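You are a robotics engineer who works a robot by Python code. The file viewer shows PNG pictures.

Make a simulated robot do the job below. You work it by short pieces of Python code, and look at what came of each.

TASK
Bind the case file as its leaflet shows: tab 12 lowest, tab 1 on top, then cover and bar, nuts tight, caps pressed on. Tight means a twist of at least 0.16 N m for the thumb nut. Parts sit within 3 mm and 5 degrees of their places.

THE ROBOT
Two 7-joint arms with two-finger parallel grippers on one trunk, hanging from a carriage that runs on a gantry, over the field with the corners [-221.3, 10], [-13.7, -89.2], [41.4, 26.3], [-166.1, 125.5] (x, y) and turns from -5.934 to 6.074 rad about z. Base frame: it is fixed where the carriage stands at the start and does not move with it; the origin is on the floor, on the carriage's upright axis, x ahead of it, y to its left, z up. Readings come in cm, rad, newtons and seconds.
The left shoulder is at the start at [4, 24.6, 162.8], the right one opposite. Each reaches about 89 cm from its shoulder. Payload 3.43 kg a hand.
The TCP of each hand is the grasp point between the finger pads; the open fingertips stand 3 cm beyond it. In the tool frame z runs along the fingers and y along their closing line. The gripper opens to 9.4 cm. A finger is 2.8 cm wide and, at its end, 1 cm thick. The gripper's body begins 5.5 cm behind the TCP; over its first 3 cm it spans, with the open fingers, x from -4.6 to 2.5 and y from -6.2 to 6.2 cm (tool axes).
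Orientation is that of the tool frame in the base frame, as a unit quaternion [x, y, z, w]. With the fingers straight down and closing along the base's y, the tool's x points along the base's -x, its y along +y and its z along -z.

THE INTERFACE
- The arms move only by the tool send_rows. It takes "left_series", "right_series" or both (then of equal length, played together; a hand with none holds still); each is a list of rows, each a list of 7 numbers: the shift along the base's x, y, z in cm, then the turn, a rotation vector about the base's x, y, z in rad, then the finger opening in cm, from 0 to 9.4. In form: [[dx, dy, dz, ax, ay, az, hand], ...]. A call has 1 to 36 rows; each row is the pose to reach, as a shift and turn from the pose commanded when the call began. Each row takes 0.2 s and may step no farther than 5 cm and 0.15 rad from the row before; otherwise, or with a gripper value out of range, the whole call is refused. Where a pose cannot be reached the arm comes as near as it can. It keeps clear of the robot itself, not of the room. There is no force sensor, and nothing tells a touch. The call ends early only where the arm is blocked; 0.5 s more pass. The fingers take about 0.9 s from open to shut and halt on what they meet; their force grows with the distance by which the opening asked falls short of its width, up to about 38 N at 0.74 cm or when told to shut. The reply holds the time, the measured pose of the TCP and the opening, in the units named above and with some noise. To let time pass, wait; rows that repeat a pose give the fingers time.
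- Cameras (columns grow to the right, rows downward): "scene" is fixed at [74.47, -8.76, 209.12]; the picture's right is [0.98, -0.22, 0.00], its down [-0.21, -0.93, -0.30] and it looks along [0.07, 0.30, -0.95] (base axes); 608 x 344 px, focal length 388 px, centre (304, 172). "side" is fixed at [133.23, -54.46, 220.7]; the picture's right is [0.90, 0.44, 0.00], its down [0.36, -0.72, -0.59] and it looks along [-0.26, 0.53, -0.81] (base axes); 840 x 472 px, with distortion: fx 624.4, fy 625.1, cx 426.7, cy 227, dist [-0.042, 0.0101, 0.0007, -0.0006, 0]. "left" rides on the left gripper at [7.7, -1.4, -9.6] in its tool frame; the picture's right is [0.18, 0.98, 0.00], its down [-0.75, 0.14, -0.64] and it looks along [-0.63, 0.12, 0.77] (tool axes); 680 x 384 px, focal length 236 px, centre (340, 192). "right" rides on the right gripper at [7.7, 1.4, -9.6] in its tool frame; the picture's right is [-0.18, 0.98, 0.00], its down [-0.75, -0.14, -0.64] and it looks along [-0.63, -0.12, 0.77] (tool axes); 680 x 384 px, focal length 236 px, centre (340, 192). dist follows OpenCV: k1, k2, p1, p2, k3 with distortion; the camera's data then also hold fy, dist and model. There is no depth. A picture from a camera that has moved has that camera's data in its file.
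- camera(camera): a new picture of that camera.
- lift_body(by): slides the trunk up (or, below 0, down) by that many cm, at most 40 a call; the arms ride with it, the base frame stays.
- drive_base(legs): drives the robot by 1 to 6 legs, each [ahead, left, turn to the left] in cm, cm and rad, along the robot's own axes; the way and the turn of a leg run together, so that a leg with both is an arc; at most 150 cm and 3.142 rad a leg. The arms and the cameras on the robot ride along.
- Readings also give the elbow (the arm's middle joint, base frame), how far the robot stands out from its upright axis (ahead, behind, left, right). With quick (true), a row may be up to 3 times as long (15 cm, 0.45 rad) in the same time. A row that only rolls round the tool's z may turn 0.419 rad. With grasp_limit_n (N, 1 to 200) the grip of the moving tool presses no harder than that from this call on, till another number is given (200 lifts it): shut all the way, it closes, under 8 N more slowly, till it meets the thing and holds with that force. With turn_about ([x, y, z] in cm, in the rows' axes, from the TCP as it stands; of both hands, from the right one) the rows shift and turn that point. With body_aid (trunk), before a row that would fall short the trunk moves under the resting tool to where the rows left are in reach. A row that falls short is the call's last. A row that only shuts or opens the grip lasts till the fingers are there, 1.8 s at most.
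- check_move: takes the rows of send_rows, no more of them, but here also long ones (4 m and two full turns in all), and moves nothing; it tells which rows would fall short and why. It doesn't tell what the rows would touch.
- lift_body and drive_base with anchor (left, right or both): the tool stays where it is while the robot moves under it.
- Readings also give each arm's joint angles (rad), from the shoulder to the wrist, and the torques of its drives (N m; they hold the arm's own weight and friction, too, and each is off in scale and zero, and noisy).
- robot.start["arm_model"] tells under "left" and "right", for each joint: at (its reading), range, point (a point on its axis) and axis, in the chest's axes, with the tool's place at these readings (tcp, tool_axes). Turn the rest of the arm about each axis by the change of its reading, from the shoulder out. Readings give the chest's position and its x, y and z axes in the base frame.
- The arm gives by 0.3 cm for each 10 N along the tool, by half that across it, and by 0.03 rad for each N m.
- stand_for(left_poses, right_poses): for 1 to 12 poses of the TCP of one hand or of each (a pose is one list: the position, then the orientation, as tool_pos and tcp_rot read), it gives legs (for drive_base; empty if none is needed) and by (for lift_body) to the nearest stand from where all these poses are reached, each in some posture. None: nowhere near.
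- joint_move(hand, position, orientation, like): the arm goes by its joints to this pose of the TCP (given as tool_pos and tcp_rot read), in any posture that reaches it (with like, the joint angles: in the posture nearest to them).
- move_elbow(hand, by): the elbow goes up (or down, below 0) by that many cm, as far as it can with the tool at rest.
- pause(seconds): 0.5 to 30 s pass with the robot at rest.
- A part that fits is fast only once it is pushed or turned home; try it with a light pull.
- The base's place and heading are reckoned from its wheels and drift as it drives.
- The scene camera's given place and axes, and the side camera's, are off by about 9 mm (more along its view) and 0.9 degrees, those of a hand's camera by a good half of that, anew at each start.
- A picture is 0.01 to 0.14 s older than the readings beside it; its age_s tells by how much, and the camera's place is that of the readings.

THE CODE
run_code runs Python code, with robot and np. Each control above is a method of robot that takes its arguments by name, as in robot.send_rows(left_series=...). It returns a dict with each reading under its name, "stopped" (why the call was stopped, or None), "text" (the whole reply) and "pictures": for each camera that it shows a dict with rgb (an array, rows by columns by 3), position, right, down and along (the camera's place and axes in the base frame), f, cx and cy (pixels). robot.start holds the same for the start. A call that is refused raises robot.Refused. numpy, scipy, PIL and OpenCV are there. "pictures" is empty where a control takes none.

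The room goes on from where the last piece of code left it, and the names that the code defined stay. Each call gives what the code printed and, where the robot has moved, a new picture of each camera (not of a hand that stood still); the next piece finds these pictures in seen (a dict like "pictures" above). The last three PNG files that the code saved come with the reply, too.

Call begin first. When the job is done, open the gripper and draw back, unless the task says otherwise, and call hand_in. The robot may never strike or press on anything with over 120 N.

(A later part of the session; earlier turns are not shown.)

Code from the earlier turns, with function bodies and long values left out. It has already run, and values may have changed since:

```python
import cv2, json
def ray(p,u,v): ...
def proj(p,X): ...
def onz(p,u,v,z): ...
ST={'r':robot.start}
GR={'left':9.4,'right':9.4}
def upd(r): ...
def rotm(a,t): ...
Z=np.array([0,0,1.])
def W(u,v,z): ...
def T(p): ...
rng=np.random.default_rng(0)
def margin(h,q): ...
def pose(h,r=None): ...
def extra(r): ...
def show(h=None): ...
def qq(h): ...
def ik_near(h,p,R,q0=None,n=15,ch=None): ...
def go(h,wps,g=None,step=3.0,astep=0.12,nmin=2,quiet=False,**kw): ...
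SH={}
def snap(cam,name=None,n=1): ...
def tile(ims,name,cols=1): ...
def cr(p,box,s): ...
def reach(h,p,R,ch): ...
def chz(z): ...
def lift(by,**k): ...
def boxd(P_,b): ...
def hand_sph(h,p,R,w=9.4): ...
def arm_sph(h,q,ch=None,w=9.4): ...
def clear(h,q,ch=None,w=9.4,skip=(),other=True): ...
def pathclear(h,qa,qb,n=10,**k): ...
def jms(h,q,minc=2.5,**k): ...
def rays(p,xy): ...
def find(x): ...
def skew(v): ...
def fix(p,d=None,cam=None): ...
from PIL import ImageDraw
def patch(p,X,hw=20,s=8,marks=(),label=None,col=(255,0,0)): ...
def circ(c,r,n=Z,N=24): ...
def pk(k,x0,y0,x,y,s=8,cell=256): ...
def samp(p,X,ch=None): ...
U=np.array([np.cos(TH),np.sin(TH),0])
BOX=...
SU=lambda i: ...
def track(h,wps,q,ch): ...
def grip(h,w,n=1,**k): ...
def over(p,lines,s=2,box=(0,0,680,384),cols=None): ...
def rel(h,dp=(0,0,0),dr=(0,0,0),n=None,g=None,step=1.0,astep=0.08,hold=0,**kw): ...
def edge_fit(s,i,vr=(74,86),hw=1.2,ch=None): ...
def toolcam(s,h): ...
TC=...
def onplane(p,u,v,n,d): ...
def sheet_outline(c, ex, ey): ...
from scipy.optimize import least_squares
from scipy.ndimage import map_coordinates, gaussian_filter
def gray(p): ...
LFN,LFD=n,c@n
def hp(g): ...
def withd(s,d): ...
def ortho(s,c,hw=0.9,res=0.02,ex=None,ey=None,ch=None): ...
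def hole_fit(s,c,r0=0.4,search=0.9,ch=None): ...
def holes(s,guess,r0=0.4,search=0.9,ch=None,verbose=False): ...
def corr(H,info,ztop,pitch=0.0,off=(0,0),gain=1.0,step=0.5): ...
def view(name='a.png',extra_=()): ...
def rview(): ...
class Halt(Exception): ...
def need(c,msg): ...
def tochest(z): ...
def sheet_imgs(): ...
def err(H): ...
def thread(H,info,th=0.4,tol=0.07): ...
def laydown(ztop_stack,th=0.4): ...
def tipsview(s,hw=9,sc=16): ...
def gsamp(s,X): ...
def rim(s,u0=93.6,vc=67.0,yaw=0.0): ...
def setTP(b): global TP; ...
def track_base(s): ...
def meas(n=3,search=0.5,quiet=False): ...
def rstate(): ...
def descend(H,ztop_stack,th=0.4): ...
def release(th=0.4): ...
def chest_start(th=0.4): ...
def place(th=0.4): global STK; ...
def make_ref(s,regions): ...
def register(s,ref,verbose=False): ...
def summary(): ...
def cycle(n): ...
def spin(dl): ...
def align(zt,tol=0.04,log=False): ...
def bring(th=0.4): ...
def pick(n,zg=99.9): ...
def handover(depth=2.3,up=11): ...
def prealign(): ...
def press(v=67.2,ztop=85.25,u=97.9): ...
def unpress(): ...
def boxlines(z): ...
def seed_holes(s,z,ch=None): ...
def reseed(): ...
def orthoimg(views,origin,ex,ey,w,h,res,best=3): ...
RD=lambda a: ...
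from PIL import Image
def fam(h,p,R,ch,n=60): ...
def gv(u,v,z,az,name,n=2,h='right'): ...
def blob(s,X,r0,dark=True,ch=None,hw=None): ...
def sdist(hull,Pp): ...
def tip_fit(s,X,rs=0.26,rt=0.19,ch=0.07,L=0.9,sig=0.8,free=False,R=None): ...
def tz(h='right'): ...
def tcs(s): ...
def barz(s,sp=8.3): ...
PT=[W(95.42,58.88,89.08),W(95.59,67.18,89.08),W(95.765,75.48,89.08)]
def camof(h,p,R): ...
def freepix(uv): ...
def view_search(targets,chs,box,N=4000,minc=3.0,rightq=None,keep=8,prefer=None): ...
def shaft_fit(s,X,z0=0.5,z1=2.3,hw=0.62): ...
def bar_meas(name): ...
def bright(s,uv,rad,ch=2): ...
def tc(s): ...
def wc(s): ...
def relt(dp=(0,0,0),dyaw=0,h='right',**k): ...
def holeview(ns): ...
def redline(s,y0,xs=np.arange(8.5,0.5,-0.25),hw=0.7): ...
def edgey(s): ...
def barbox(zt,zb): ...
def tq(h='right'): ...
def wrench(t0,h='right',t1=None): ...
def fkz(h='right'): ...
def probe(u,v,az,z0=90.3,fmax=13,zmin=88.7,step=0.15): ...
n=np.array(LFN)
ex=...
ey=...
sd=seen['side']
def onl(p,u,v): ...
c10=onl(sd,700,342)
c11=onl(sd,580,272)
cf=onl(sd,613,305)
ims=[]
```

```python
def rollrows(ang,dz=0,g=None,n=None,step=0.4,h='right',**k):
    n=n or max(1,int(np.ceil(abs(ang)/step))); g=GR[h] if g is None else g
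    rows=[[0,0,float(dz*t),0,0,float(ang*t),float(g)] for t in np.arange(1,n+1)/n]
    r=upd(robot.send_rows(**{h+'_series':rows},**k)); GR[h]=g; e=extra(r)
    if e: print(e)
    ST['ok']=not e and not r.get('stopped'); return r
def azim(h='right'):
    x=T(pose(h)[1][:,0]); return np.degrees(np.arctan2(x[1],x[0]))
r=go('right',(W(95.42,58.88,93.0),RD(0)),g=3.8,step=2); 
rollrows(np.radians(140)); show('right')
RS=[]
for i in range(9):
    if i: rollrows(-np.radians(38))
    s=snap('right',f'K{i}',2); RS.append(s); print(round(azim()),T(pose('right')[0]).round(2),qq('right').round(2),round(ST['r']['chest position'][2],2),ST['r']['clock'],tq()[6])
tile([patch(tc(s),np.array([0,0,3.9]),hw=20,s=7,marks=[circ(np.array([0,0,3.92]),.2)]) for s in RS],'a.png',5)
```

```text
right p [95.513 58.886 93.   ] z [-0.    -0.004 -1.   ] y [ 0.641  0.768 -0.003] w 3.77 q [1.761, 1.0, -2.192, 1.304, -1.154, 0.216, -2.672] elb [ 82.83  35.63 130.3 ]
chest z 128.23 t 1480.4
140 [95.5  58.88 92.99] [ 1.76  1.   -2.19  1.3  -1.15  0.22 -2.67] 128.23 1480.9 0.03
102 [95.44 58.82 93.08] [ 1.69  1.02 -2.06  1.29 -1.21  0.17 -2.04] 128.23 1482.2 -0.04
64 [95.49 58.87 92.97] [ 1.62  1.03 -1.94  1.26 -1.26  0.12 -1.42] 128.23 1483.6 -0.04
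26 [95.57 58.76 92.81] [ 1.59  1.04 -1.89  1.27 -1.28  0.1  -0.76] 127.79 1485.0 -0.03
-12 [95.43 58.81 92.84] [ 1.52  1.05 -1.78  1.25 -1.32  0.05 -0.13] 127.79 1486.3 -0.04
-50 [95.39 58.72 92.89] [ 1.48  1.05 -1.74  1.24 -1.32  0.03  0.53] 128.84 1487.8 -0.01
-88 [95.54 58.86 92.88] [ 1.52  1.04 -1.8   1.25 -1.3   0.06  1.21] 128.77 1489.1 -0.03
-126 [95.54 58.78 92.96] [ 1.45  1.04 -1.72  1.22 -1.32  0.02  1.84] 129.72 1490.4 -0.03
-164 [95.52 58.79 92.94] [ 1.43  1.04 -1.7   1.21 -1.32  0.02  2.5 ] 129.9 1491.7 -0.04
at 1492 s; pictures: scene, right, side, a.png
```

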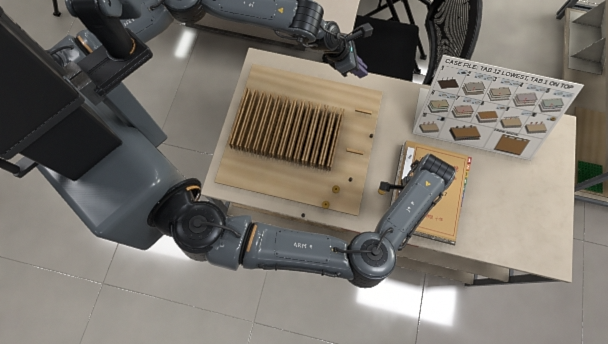

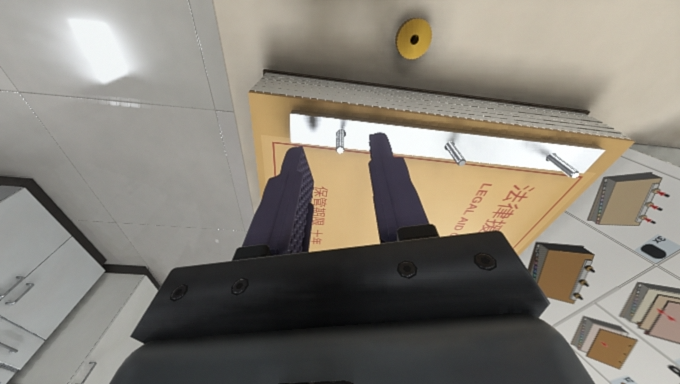

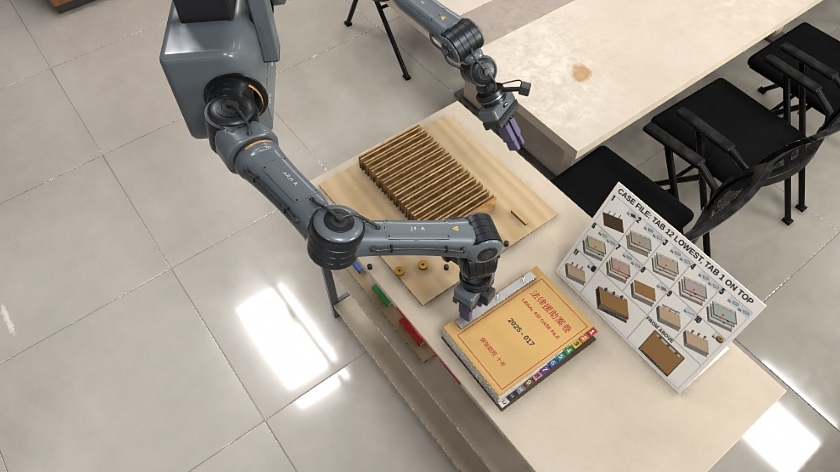

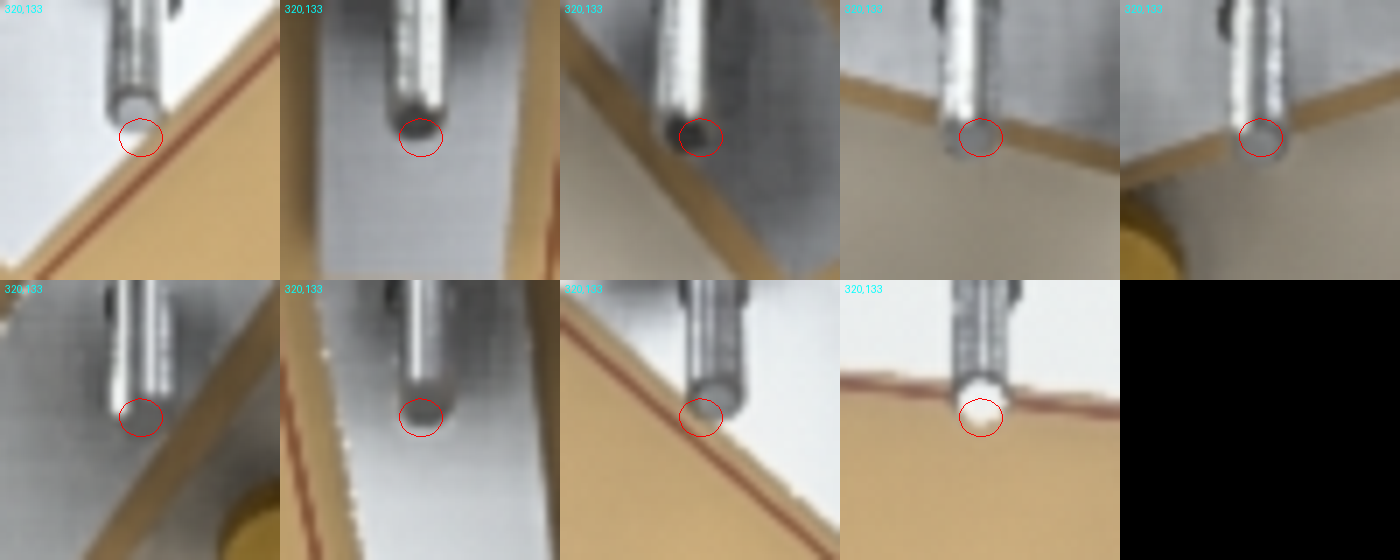

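```python
rollrows(np.radians(164))
r=go('right',[(W(89.8,64.14,93.5),RD(0)),(W(89.8,64.14,88.5),RD(0))],g=4.0,step=2); need(ST['ok'],'m')
def nut_fit(s,c,r0=1.33,it=3,ch=None,hw=0.16):
    """outer rim of the nut's top face, on the tool plane z=c[2] (tool-frame picture)"""
    c=np.array(c,float); r=r0; g=s['rgb'].astype(float); g=g[...,0]-g[...,2] if ch is None else g[...,ch]
    an=np.linspace(0,2*np.pi,72,endpoint=False); D=np.c_[np.cos(an),np.sin(an),0*an]
    for k in range(it):
        rs=np.arange(r-hw,r+hw,0.005); X=c+D[:,None,:]*rs[None,:,None]; uv=proj(s,X.reshape(-1,3))
        v=map_coordinates(g,[uv[:,1]-.5,uv[:,0]-.5],order=3).reshape(72,-1); d=-np.gradient(gaussian_filter(v,(0,5),mode='nearest'),axis=1)
        e=rs[d.argmax(1)]; w=np.minimum(d.max(1)/np.median(d.max(1)),1).clip(0); E=c[:2]+D[:,:2]*e[:,None]
        o=least_squares(lambda z:(np.linalg.norm(E-z[:2],axis=1)-z[2])*w/0.012,np.r_[c[:2],r],loss='cauchy'); c[:2]=o.x[:2]; r=o.x[2]
    return c,r
def thole(s,c,r0=0.3):
    """dark hole on a tool plane, in tool coordinates"""
    t=tc(s); c=np.array(c,float); g=t['rgb'][...,0].astype(float)
    for it,hw in enumerate([0.8,0.62,0.62]):
        k=np.arange(-hw,hw+1e-6,.01); A,B=np.meshgrid(k,k); rr=np.hypot(A,B); uv=proj(t,c+np.c_[A.ravel(),B.ravel(),0*A.ravel()])
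        im=map_coordinates(g,[uv[:,1]-.5,uv[:,0]-.5],order=3).reshape(A.shape)
        lo=np.percentile(im[rr<hw],4); hi=np.median(im[(rr>hw-.12)&(rr<hw)]); m=(im<(lo+hi)/2)&(rr<hw-.02)
        n,lab=cv2.connectedComponents(m.astype(np.uint8)); j=1+np.argmax([(lab==i).sum() for i in range(1,n)]); m=lab==j
        c[:2]+=[A[m].mean(),B[m].mean()]
    return c,np.sqrt(m.sum()/np.pi)*.01
obs=[]
for nm,z in [('N0',88.5),('N1',85.5)]:
    lift(z-tz()); s=snap('right',nm,3); show('right'); zt=tz()-81.25
    c,r_=thole(s,(0,0,zt)); c2,R_=nut_fit(tc(s),c); print(c.round(3),round(r_,3),c2.round(3),round(R_,3))
tile([patch(tc(SH[n]),np.array([0,0,pose('right',SH[n]['rd'])[0][2]-81.25]),hw=60,s=5,marks=[circ(np.array([0,0,pose('right',SH[n]['rd'])[0][2]-81.25]),1.33)]) for n in ('N0','N1')],'a.png',2)
```

```text
right p [89.812 64.033 88.38 ] z [-0.003  0.003 -1.   ] y [-0.001 -1.    -0.003] w 3.95 q [1.583, 0.885, -2.082, 1.314, -1.08, 0.134, -0.08] elb [ 81.992  39.64  127.79 ]
chest z 129.17 t 1497.4
[-0.023 -0.077  7.13 ] 0.301 [-0.004 -0.068  7.13 ] 1.292
right p [89.895 63.928 85.55 ] z [-0.003  0.003 -1.   ] y [-0.001 -1.    -0.003] w 3.95 q [1.606, 0.878, -2.124, 1.321, -1.061, 0.15, -0.066] elb [ 81.908  39.722 125.35 ]
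chest z 126.24 t 1499.0
[-0.085 -0.12   4.3  ] 0.3 [-0.077 -0.105  4.3  ] 1.303
at 1499 s; pictures: scene, right, left, side, a.png
```

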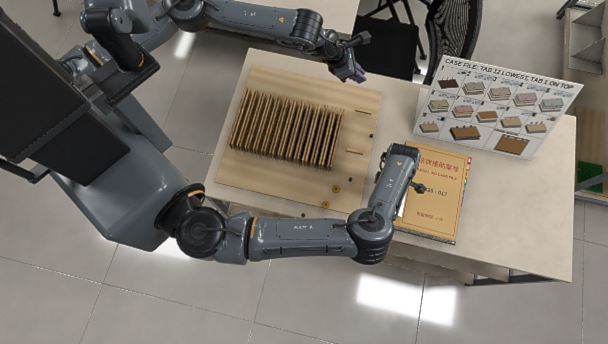

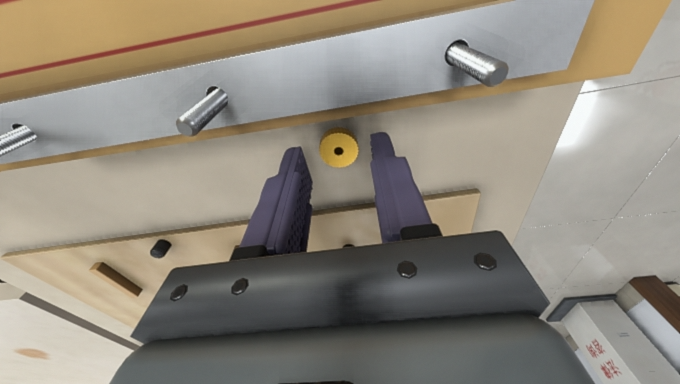

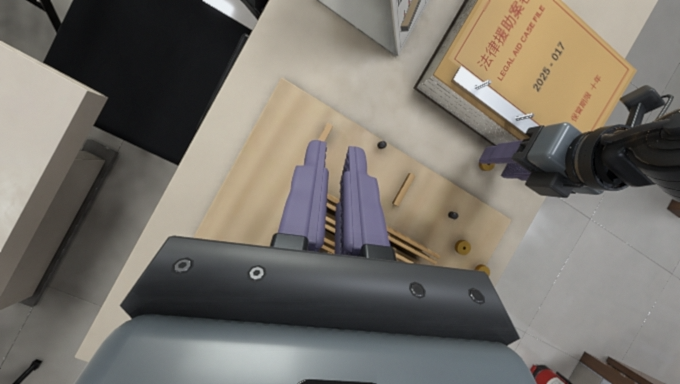

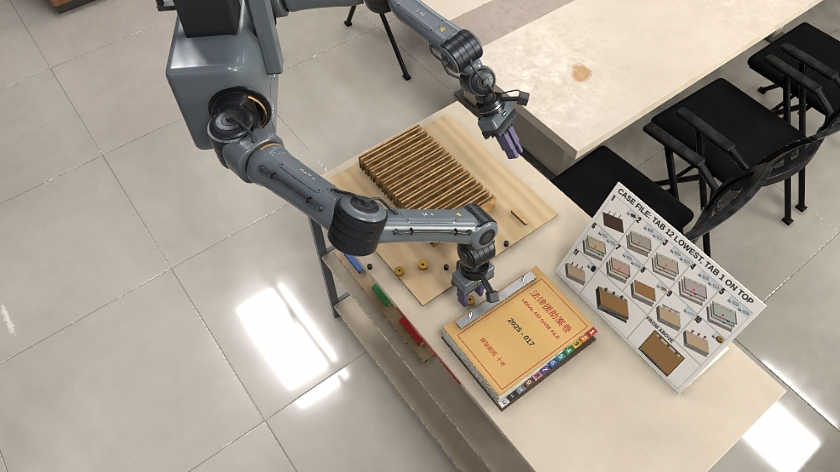

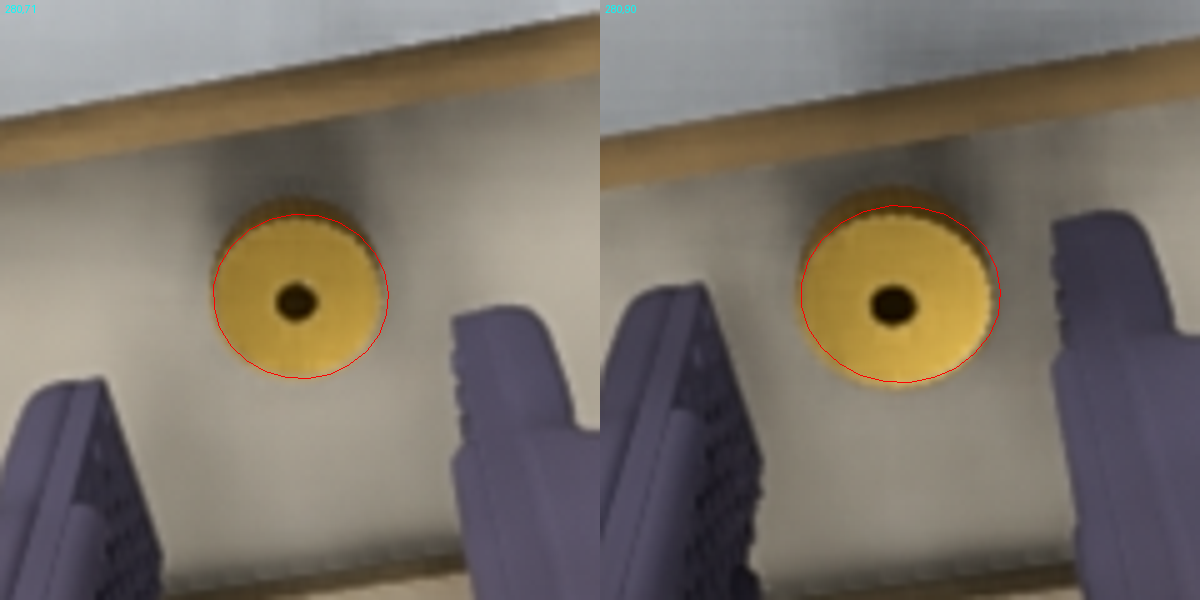

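```python
lift(83.35-tz()); s=snap('right','N2',3); show('right'); zt=tz()-81.25
c,r_=thole(s,(0,0,zt)); c2,R_=nut_fit(tc(s),c); print(c.round(3),round(r_,3),c2.round(3),round(R_,3))
w=grip('right',0,grasp_limit_n=15); s=snap('right','N3',3); show('right')
c,r_=thole(s,(0,0,zt)); c2,R_=nut_fit(tc(s),c); print(c.round(3),round(r_,3),c2.round(3),round(R_,3))
lift(10.5); s=snap('right','N4',3); show('right')
c,r_=thole(s,(0,0,zt)); c2,R_=nut_fit(tc(s),c); print(c.round(3),round(r_,3),c2.round(3),round(R_,3))
tile([patch(tc(SH[n]),np.array([0,0,2.1]),hw=45,s=6,marks=[circ(np.array([0,0,2.1]),1.3)]) for n in ('N2','N3','N4')],'a.png',3)
```

```text
right p [89.783 63.886 83.31 ] z [-0.003  0.003 -1.   ] y [-0.001 -1.    -0.003] w 3.95 q [1.609, 0.88, -2.126, 1.325, -1.063, 0.15, -0.063] elb [ 82.231  39.765 123.25 ]
chest z 123.95 t 1500.5
[-0.009 -0.11   2.06 ] 0.303 [-0.002 -0.099  2.06 ] 1.301
right p [89.783 63.886 83.3  ] z [-0.003  0.003 -1.   ] y [-0.001 -1.    -0.003] w 2.36 q [1.609, 0.88, -2.126, 1.325, -1.063, 0.15, -0.063] elb [ 82.231  39.765 123.25 ]
chest z 123.95 t 1502.5
[-0.005 -0.034  2.06 ] 0.301 [-0.002 -0.028  2.06 ] 1.304
right p [89.822 63.849 93.86 ] z [-0.003  0.003 -1.   ] y [-0.001 -1.    -0.003] w 2.36 q [1.602, 0.883, -2.11, 1.323, -1.07, 0.145, -0.07] elb [ 82.142  39.324 133.61 ]
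chest z 134.31 t 1504.8
[-0.004 -0.035  2.06 ] 0.306 [-0.008 -0.032  2.06 ] 1.301
at 1505 s; pictures: scene, right, left, side, a.png
```

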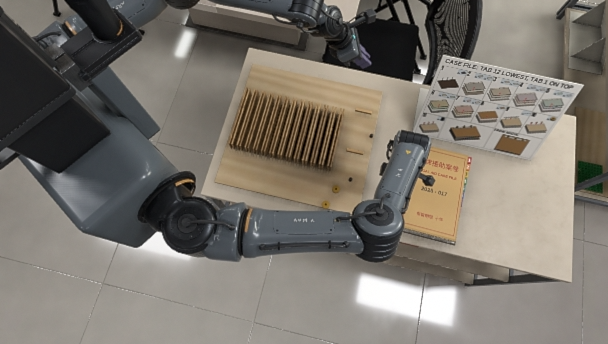

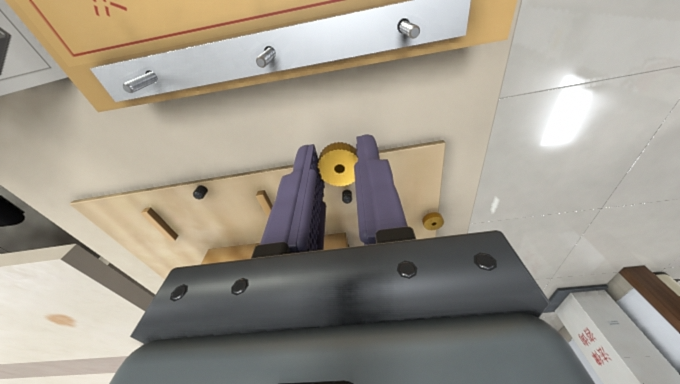

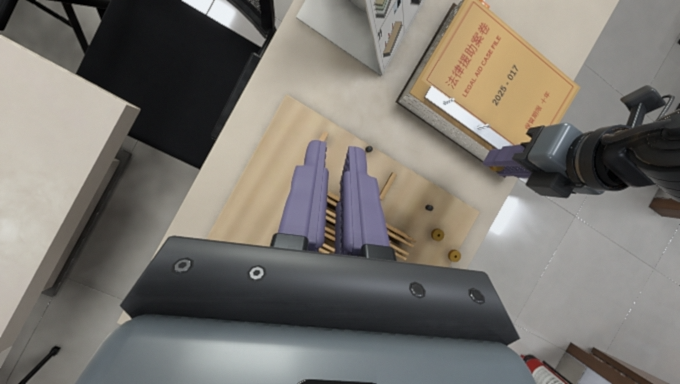

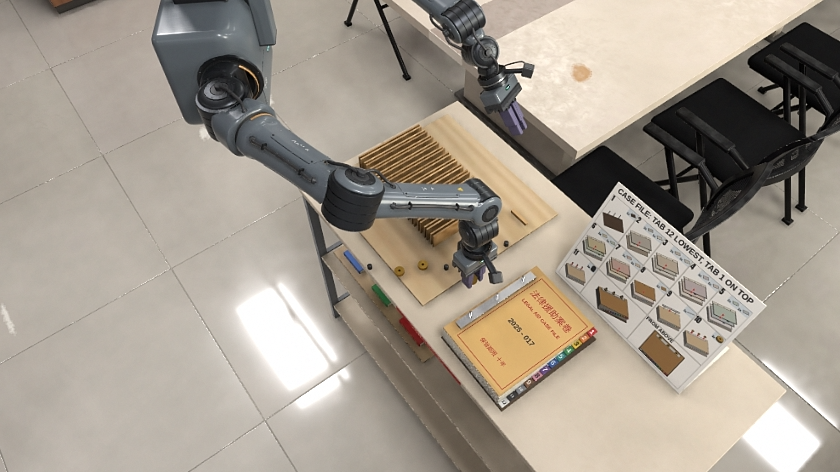

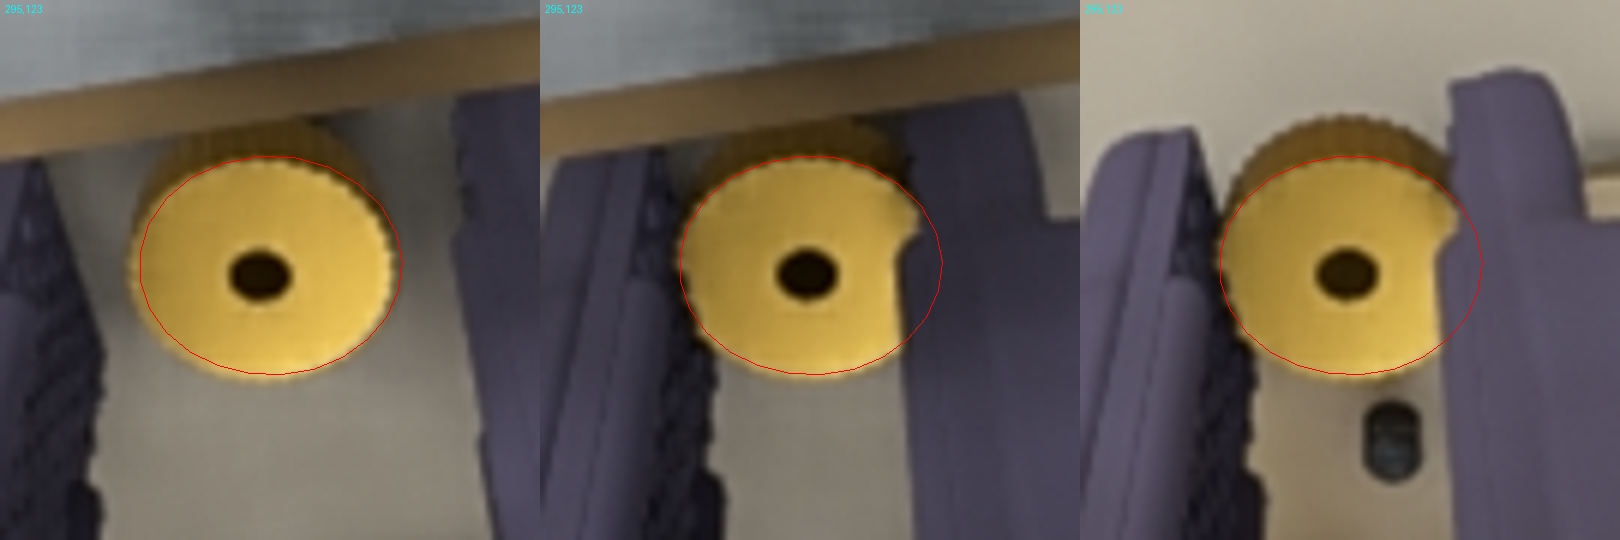

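```python
NC=np.array([-0.005,-0.033,2.06])
r=go('right',(W(95.59,67.18,95.0),RD(0)),step=2); need(ST['ok'],'m')
lift(-6.0,anchor='right'); show('right'); show('left')
rollrows(np.radians(135)); show('right')
def sweep(ks,zs):
    S=[]
    for k in ks:
        for z in zs:
            for az in range(-180,180,30): S.append(hand_sph('right',np.r_[PT[k][:2],z],RD(az),4.0))
    return np.vstack(S)
def side_search(k,chs,N=6000,keep=6,minc=2.5):
    O=np.r_[sweep([k],[91.5,94]),arm_sph('right',qq('right'))]; out=[]; X=PT[k]-0.5*Z
    for i in range(N):
        C=W(rng.uniform(70,80),rng.uniform(52,82),rng.uniform(92,104)); d=X-C; dist=np.linalg.norm(d); d/=dist
        # target at a random free pixel, random roll
        uv=(rng.uniform(60,620),rng.uniform(45,200))
        if not all(freepix((uv[0]+a,uv[1]+b)) for a in(-35,35) for b in(-30,30)): continue
        dt=ray(TC['left'],*uv)[1]; ax=np.cross(dt,d); R=rotm(d,rng.uniform(-np.pi,np.pi))@rotm(ax/np.linalg.norm(ax),np.arccos(dt@d))
        p=C-R@TC['left']['position']
        if reach('left',p,R,chz(chs[0]))>65.5: continue
        S=hand_sph('left',p,R,1.2); Pp=T(S[:,:3])+[0,0,chs[1]-chs[0]]
        if min((boxd(Pp,b)-S[:,3]).min() for b in BOX.values())<minc: continue
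        if (np.linalg.norm(S[:,None,:3]-O[None,:,:3],axis=2)-S[:,None,3]-O[None,:,3]).min()<minc: continue
        el=np.degrees(np.arcsin(-d[2])); out.append((dist*(dt@TC['left']['along'])+0.25*el,p,R,C,dist,el,uv))
    out.sort(key=lambda o:o[0]); res=[]; print(len(out))
    for o in out[:120]:
        q=ik_near('left',o[1],o[2],n=4,ch=chz(chs[0]))
        if q is None or margin('left',q)<0.12 or abs(q[5])>1.6: continue
        if min(clear('left',q,chz(c),w=1.2,other=False)[0] for c in chs)<minc: continue
        S=arm_sph('left',q,chz(chs[0]),1.2); cl=(np.linalg.norm(S[:,None,:3]-O[None,:,:3],axis=2)-S[:,None,3]-O[None,:,3]).min()
        if cl<minc: continue
        res.append((o,q)); print(len(res)-1,'C',T(o[3]).round(1),'tcp',T(o[1]).round(1),'d',round(o[4],1),'el',round(o[5]),q.round(2),round(cl,1),np.round(o[6]),pathclear('left',qq('left'),q,w=1.2))
        if len(res)>=keep: break
    return res
c0=ST['r']['chest position'][2]
res=side_search(1,[c0,c0-3.2],N=40000)
```

```text
right p [95.537 67.362 94.96 ] z [-0.003 -0.007 -1.   ] y [-0.003 -1.     0.007] w 2.36 q [1.703, 0.737, -2.164, 1.004, -1.192, 0.349, -0.236] elb [ 80.546  44.158 130.37 ]
chest z 128.48 t 1507.7
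left p [ 72.524  89.734 109.21 ] z [ 0.556  0.172 -0.813] y [ 0.35  -0.936  0.042] w 1.17 q [1.747, -0.105, -1.829, 0.979, -0.859, 0.047, -1.044] elb [ 29.512  82.281 133.3  ]
chest z 128.48 t 1507.7
right p [95.553 67.281 94.92 ] z [ 0.003  0.004 -1.   ] y [0.711 0.704 0.004] w 2.36 q [1.742, 0.731, -2.258, 1.045, -1.117, 0.387, -2.534] elb [ 80.504  44.038 131.52 ]
chest z 128.85 t 1509.4
402
0 C [70.1 57.2 94.9] tcp [ 80.5  57.1 102.2] d 28.1 el 13 [ 0.76 -0.27 -1.27  0.99 -0.23  0.33  1.13] 3.9 [617. 130.] (4.6, 'rack')
1 C [70.  57.  96.1] tcp [ 79.9  58.7 103.9] d 28.5 el 15 [ 0.59 -0.25 -1.11  1.14 -0.21  0.16  0.93] 3.2 [617.  57.] (5.9, 'rack')
2 C [70.7 54.2 98.1] tcp [ 77.7  62.6 104.7] d 29.6 el 19 [ 0.62 -0.25 -1.51  1.09  0.68  0.16  1.64] 3.6 [613.  50.] (4.6, 'other')
3 C [71.1 81.5 98.2] tcp [ 82.7  79.  102.8] d 29.9 el 19 [ 0.88 -0.23 -1.32  0.96  0.27 -0.32 -0.12] 3.2 [109. 120.] (0.2, 'other')
4 C [ 70.   65.8 101.3] tcp [79.3 57.4 99.3] d 28.6 el 26 [ 0.54 -0.28 -1.36  1.05  0.27  0.21 -1.7 ] 4.9 [128.  47.] (4.8, 'rack')
5 C [ 72.6  55.3 101.8] tcp [78.3 53.2 90.7] d 29.0 el 27 [ 0.93 -0.27 -1.77  1.06 -0.03 -0.1  -2.23] 11.2 [99. 81.] (3.2, 'rack')
at 1509 s; pictures: scene, right, left, side
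```

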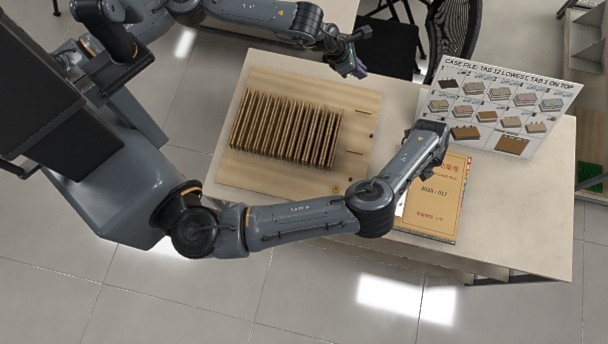

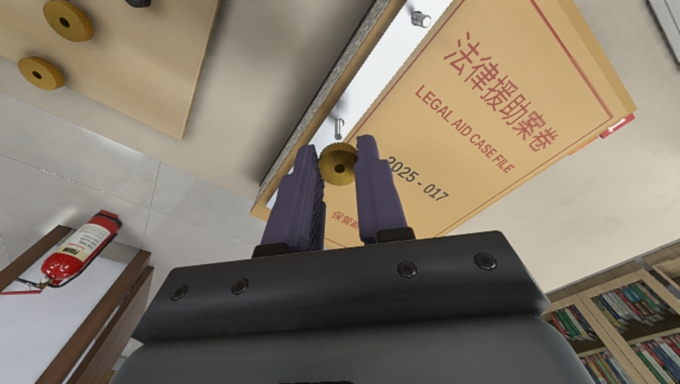

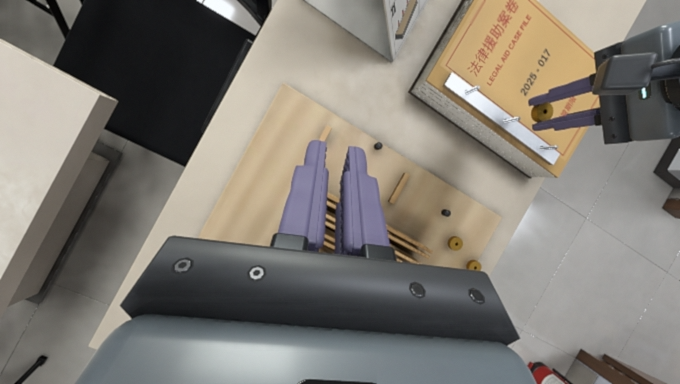

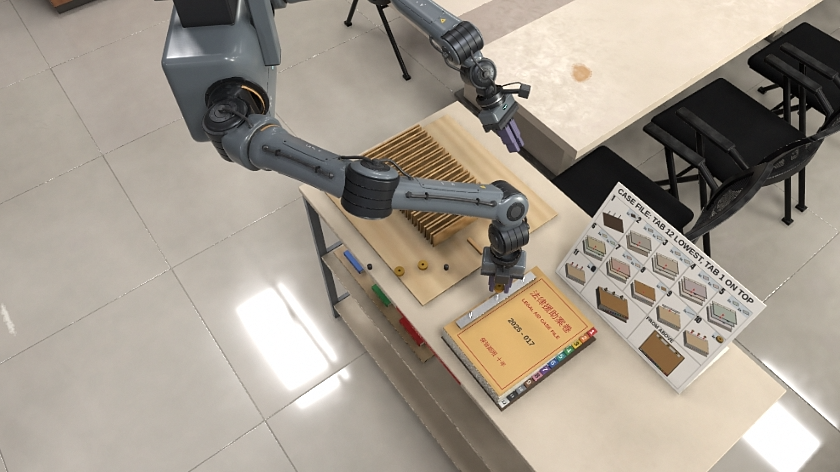

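```python
QLpark=qq('left').copy(); QLside=res[0][1].copy()
ok=jms('left',QLside,minc=3,w=1.2); show('left'); show('right')
sl=snap('left','L0',3); sr=snap('right','N5',3)
p,R=pose('right')
def both(sl,sr,k,name='a.png',zt=None):
    p,R=pose('right',sr['rd']); X=R.T@(PT[k]-p)
    return [patch(sl,PT[k]+0.5*Z,hw=55,s=6,marks=[circ(PT[k],.2)]),patch(tc(sr),np.array([0,0,3.2]),hw=41,s=8,marks=[circ(np.r_[NC[:2],X[2]],.2),circ(NC,.3)])]
tile(both(sl,sr,1),'a.png',2)
```

```text
left p [ 80.542  57.174 102.13 ] z [ 0.871 -0.486  0.073] y [ 0.454  0.739 -0.497] w 1.17 q [0.77, -0.262, -1.279, 1.005, -0.223, 0.323, 1.15] elb [ 28.514  70.692 106.   ]
chest z 128.51 t 1512.5
right p [95.563 67.307 94.92 ] z [ 0.005  0.003 -1.   ] y [0.705 0.709 0.006] w 2.36 q [1.756, 0.728, -2.278, 1.051, -1.114, 0.398, -2.534] elb [ 80.652  43.865 131.51 ]
chest z 128.51 t 1512.5
at 1514 s; pictures: scene, left, side, a.png
```

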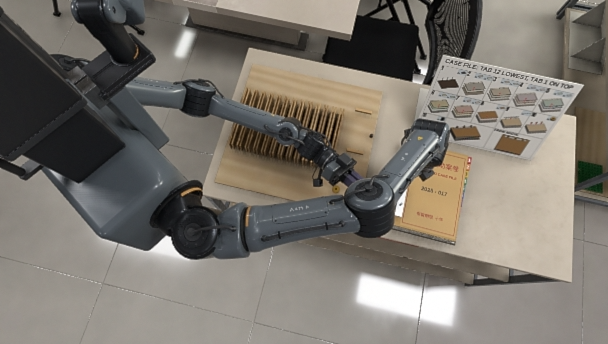

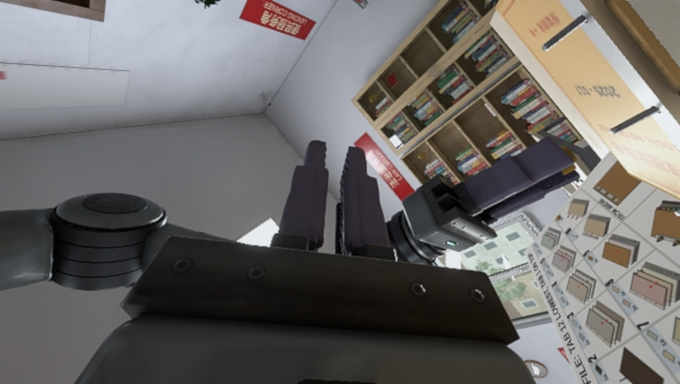

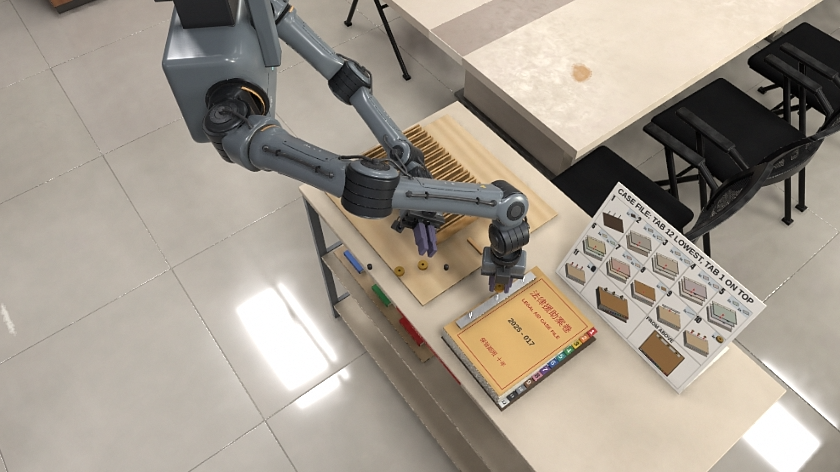

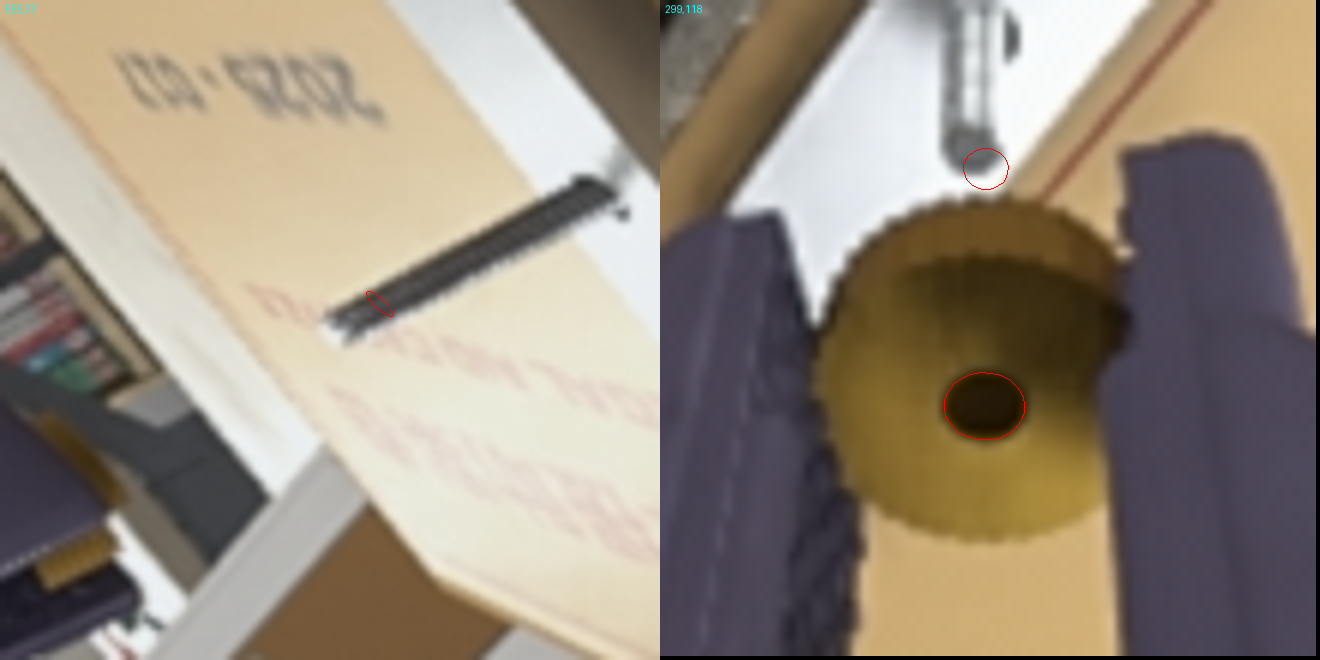

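```python
def sideimg(s,k,w=6.,z0=85.6,z1=94.,res=0.015,grid=True):
    d=PT[k]-s['position']; d[2]=0; d/=np.linalg.norm(d); e=np.cross(d,Z)   # picture right
    o=np.r_[PT[k][:2],z1]-e*w/2
    a=np.arange(0,w,res);b=np.arange(0,z1-z0,res);A,B=np.meshgrid(a,b);X=o+A.reshape(-1,1)*e-B.reshape(-1,1)*Z; uv=proj(s,X)
    im=np.stack([map_coordinates(s['rgb'][...,c].astype(float),[uv[:,1]-.5,uv[:,0]-.5],order=3,cval=0) for c in range(3)],1).reshape(A.shape+(3,))
    im=Image.fromarray((255*(im.clip(0,255)/255)**0.7).astype(np.uint8)); dr=ImageDraw.Draw(im)
    if grid:
        for z in np.arange(np.ceil(z0),z1,0.5): dr.line([(0,(z1-z)/res),(10 if z%1 else 20,(z1-z)/res)],fill=(255,0,0)); 
        for z in np.arange(np.ceil(z0),z1,1): dr.text((22,(z1-z)/res-5),f'{z:.0f}',fill=(255,0,0))
        for x in np.arange(0,w,0.5): dr.line([(x/res,0),(x/res,8)],fill=(255,0,0))
    ST['e']=e; return im
t=tc(sr); zt=tz()-89.0
X=onz(t,299+(970-660)/8,118+150/8,zt); print(X, X[:2]-NC[:2])
relt((*(X[:2]-NC[:2]),0),n=2)
sr=snap('right','N6',3); sl=snap('left','L1',3); a=both(sl,sr,1)[1]; show('right')
lift(93.2-tz()); sl2=snap('left','L2',3); show('right')
tile([a,sideimg(sl,1,z1=95),sideimg(sl2,1,z1=95)],'a.png',3); print(T(ST['e']))
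```

```text
[ 0.165 -0.147  5.92 ] [ 0.17  -0.114]
right p [95.471 67.175 94.99 ] z [ 0.005  0.003 -1.   ] y [0.705 0.709 0.006] w 2.36 q [1.756, 0.731, -2.276, 1.061, -1.114, 0.391, -2.529] elb [ 80.526  44.037 131.44 ]
chest z 128.51 t 1515.1
right p [95.499 67.277 93.04 ] z [ 0.005  0.003 -1.   ] y [0.705 0.709 0.006] w 2.36 q [1.751, 0.733, -2.264, 1.058, -1.119, 0.386, -2.534] elb [ 80.6    43.906 129.34 ]
chest z 126.74 t 1516.6
[ 0.364 -0.931  0.   ]
at 1517 s; pictures: scene, right, left, side, a.png
```

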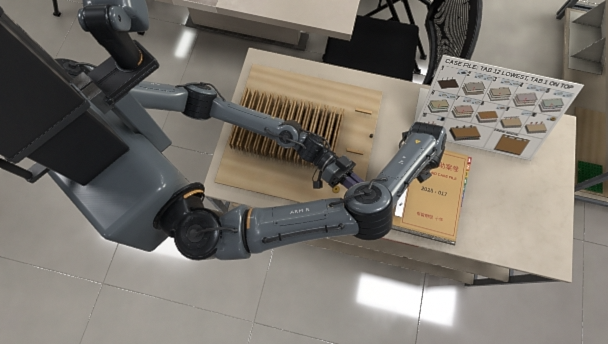

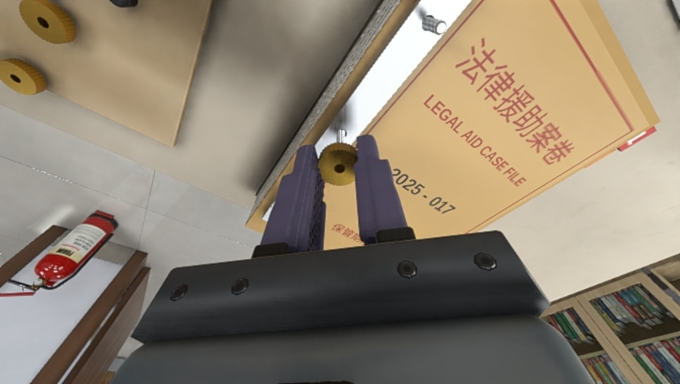

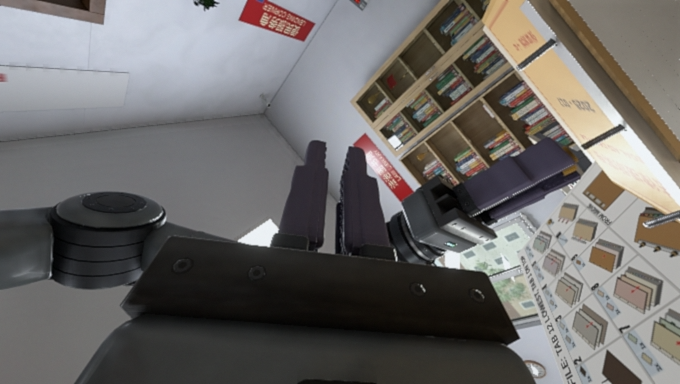

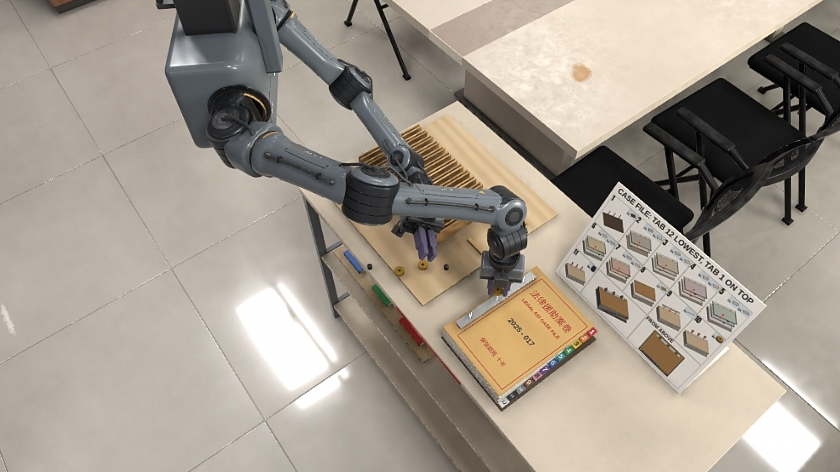

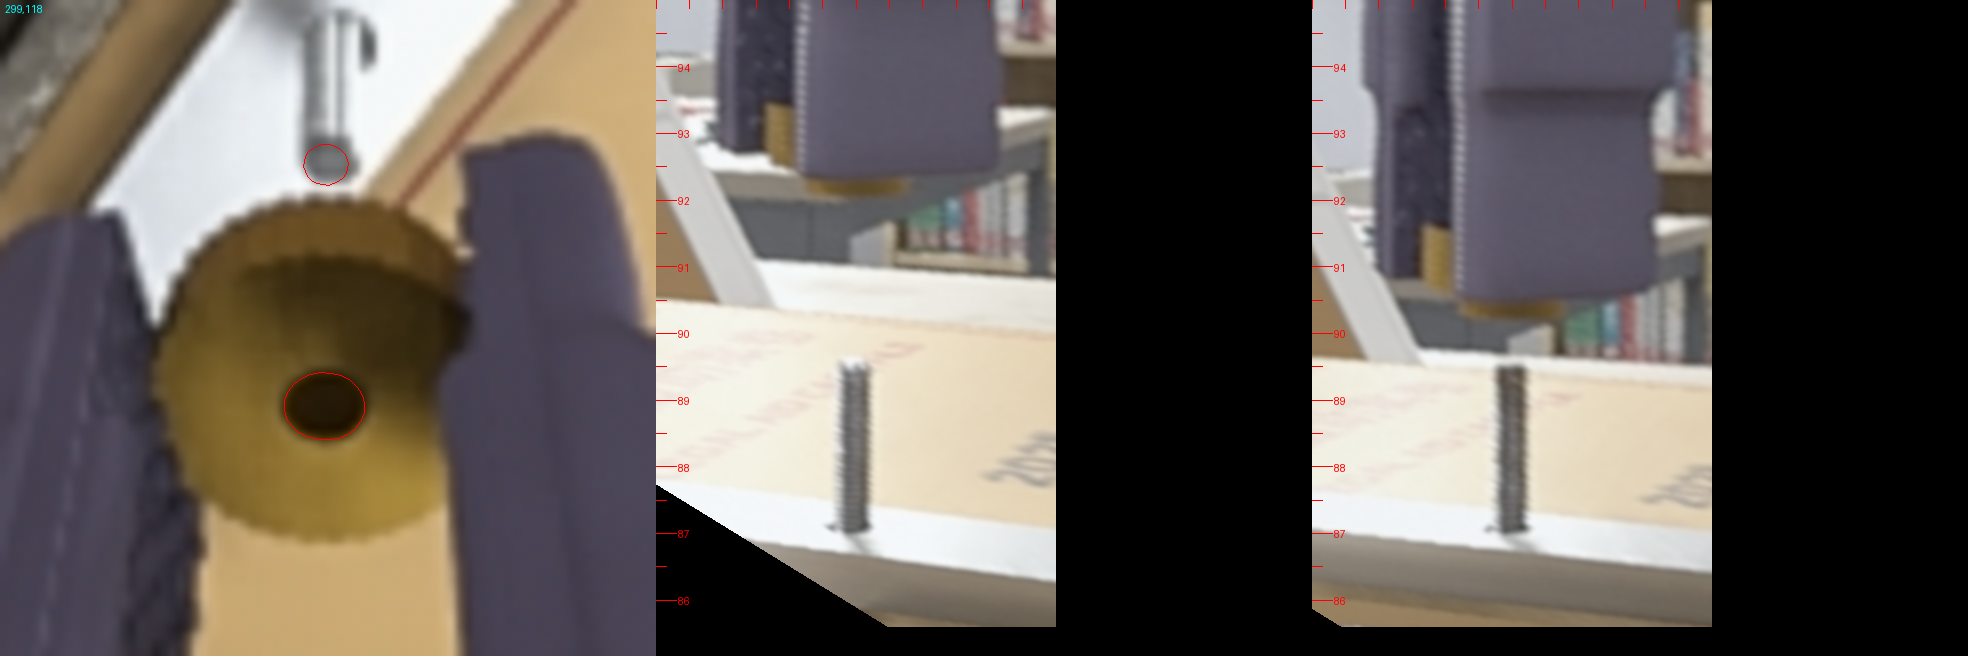

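```python
def tqa(n=3):
    return np.mean([np.array(upd(robot.pause(seconds=0.5))['right_joint torques']) for i in range(n)],0)
lift(-0.45); t0=tqa(); d=0
for i in range(12):
    lift(-0.15); d+=0.15; F,M=wrench(t0); print(round(d,2),'z',round(tz(),2),round(fkz(),2),'F',F.round(1),'M',M.round(2))
    if F[2]>3.5: break
sl=snap('left','L3',3); sr=snap('right','N7',3)
c,r_=thole(sr,NC); print(c)
tile([sideimg(sl,1,z1=93,res=.012),patch(tc(sr),np.array([0,0,2.5]),hw=38,s=8,marks=[circ(NC,.3)])],'a.png',2)
```

```text
0.15 z 92.59 92.49 F [ 0.5  0.4 -0.6] M [-0.12  0.06 -0.02]
0.3 z 92.41 92.49 F [-1.1 -1.2  1. ] M [ 0.13 -0.28  0.  ]
0.45 z 92.28 92.28 F [ 0.2 -0.4  0.1] M [0.05 0.05 0.06]
0.6 z 92.12 92.12 F [-0.7 -0.2  0. ] M [ 0.09 -0.26  0.01]
0.75 z 91.89 91.83 F [ 0.2 -0.3  0.2] M [-0.01  0.07  0.04]
0.9 z 91.93 91.97 F [-0.8 -0.5  0.5] M [ 0.19 -0.24 -0.02]
1.05 z 91.66 91.76 F [-0.3 -0.5  0.2] M [ 0.06 -0.1   0.03]
1.2 z 91.55 91.63 F [ 0.  -0.6  0.2] M [0.06 0.07 0.04]
1.35 z 91.38 91.34 F [ 0.1 -0.5  0.2] M [0.02 0.   0.05]
1.5 z 91.2 91.14 F [0.8 0.1 0. ] M [-0.11  0.21  0.04]
1.65 z 91.22 91.11 F [-1.  -1.2  0.5] M [ 0.25 -0.32  0.01]
1.8 z 90.94 90.86 F [ 0.4  0.1 -0. ] M [-0.04  0.09  0.03]
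[0.498 0.833 2.06 ]
at 1528 s; pictures: scene, right, left, side, a.png
```

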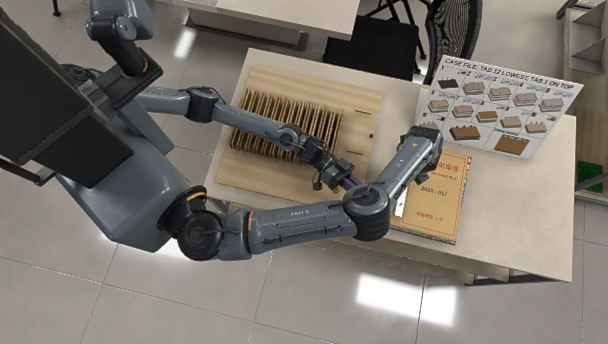

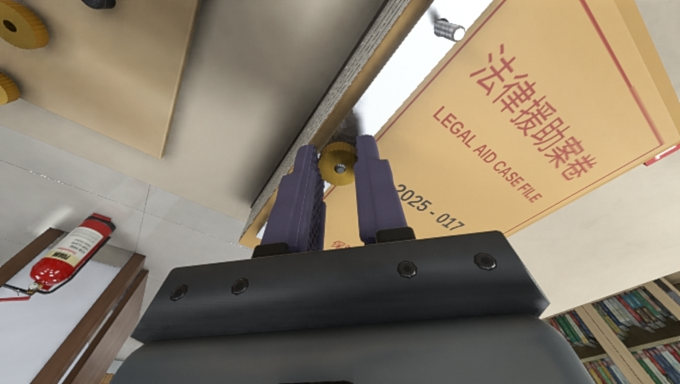

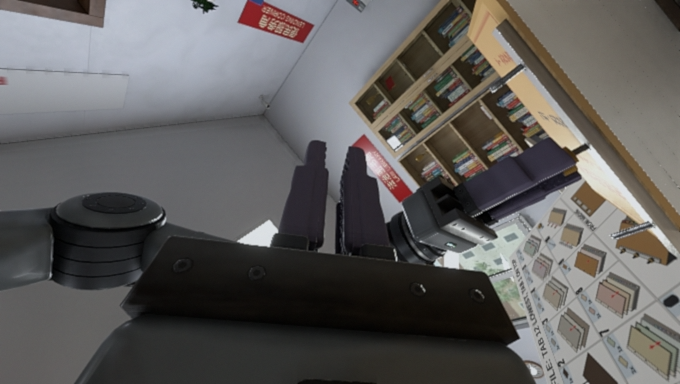

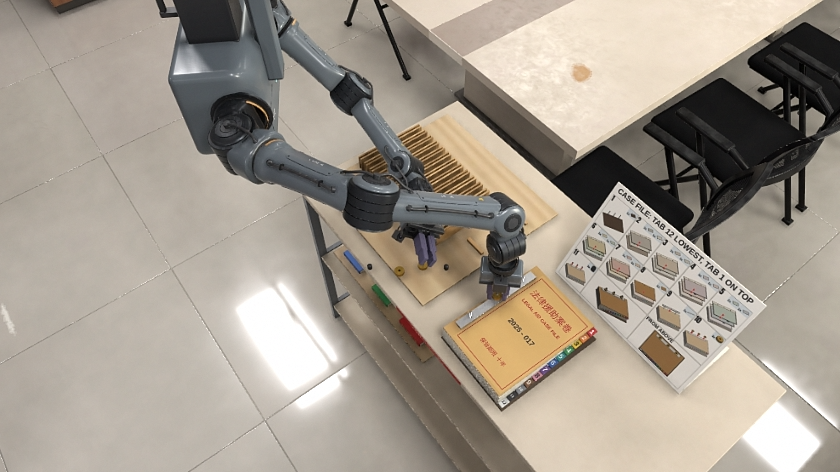

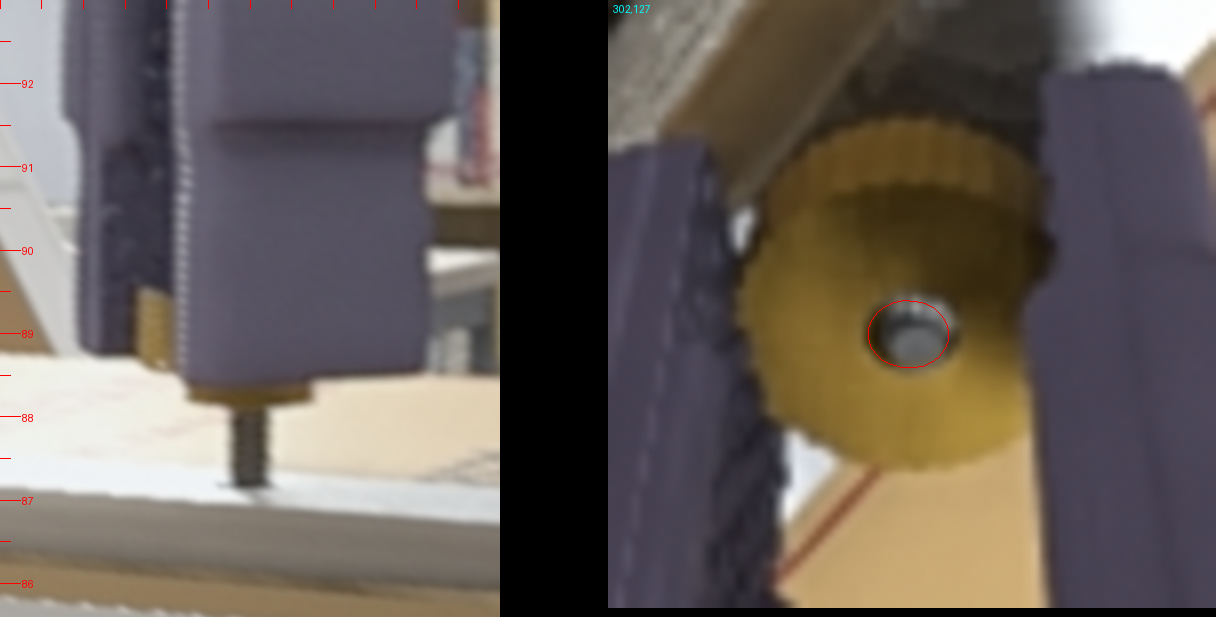

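```python
print(clear('left',qq('left'),chz(ST['r']['chest position'][2]-1.3),w=1.2,other=False))
d=0
for i in range(9):
    lift(-0.13); d+=0.13; F,M=wrench(t0); print(round(d,2),'z',round(tz(),2),round(fkz(),2),'F',F.round(1),'M',M.round(2))
    if F[2]>3.5: break
sl=snap('left','L4',3); sr=snap('right','N8',3)
tile([sideimg(sl,1,z1=93,res=.012),patch(tc(sr),np.array([0,0,2.5]),hw=38,s=8,marks=[circ(NC,.3),circ(NC,1.3)])],'a.png',2)
```

```text
(2.3, 'rack')
0.13 z 90.75 90.77 F [ 0.1 -0.4 -0. ] M [0.08 0.03 0.06]
0.26 z 90.6 90.56 F [-0.3 -0.6  0.3] M [ 0.12 -0.08  0.01]
0.39 z 90.46 90.47 F [-0.7 -0.3  0.4] M [ 0.15 -0.21 -0.  ]
0.52 z 90.41 90.43 F [ 1.2  1.  -2.5] M [-0.04 -0.28  0.05]
0.65 z 90.41 90.37 F [-0.8 -1.1  2.7] M [ 0.06 -0.05  0.03]
0.78 z 90.41 90.42 F [-1.4 -1.5  5.5] M [-0.04  0.19  0.04]
at 1533 s; pictures: scene, right, left, side, a.png
```

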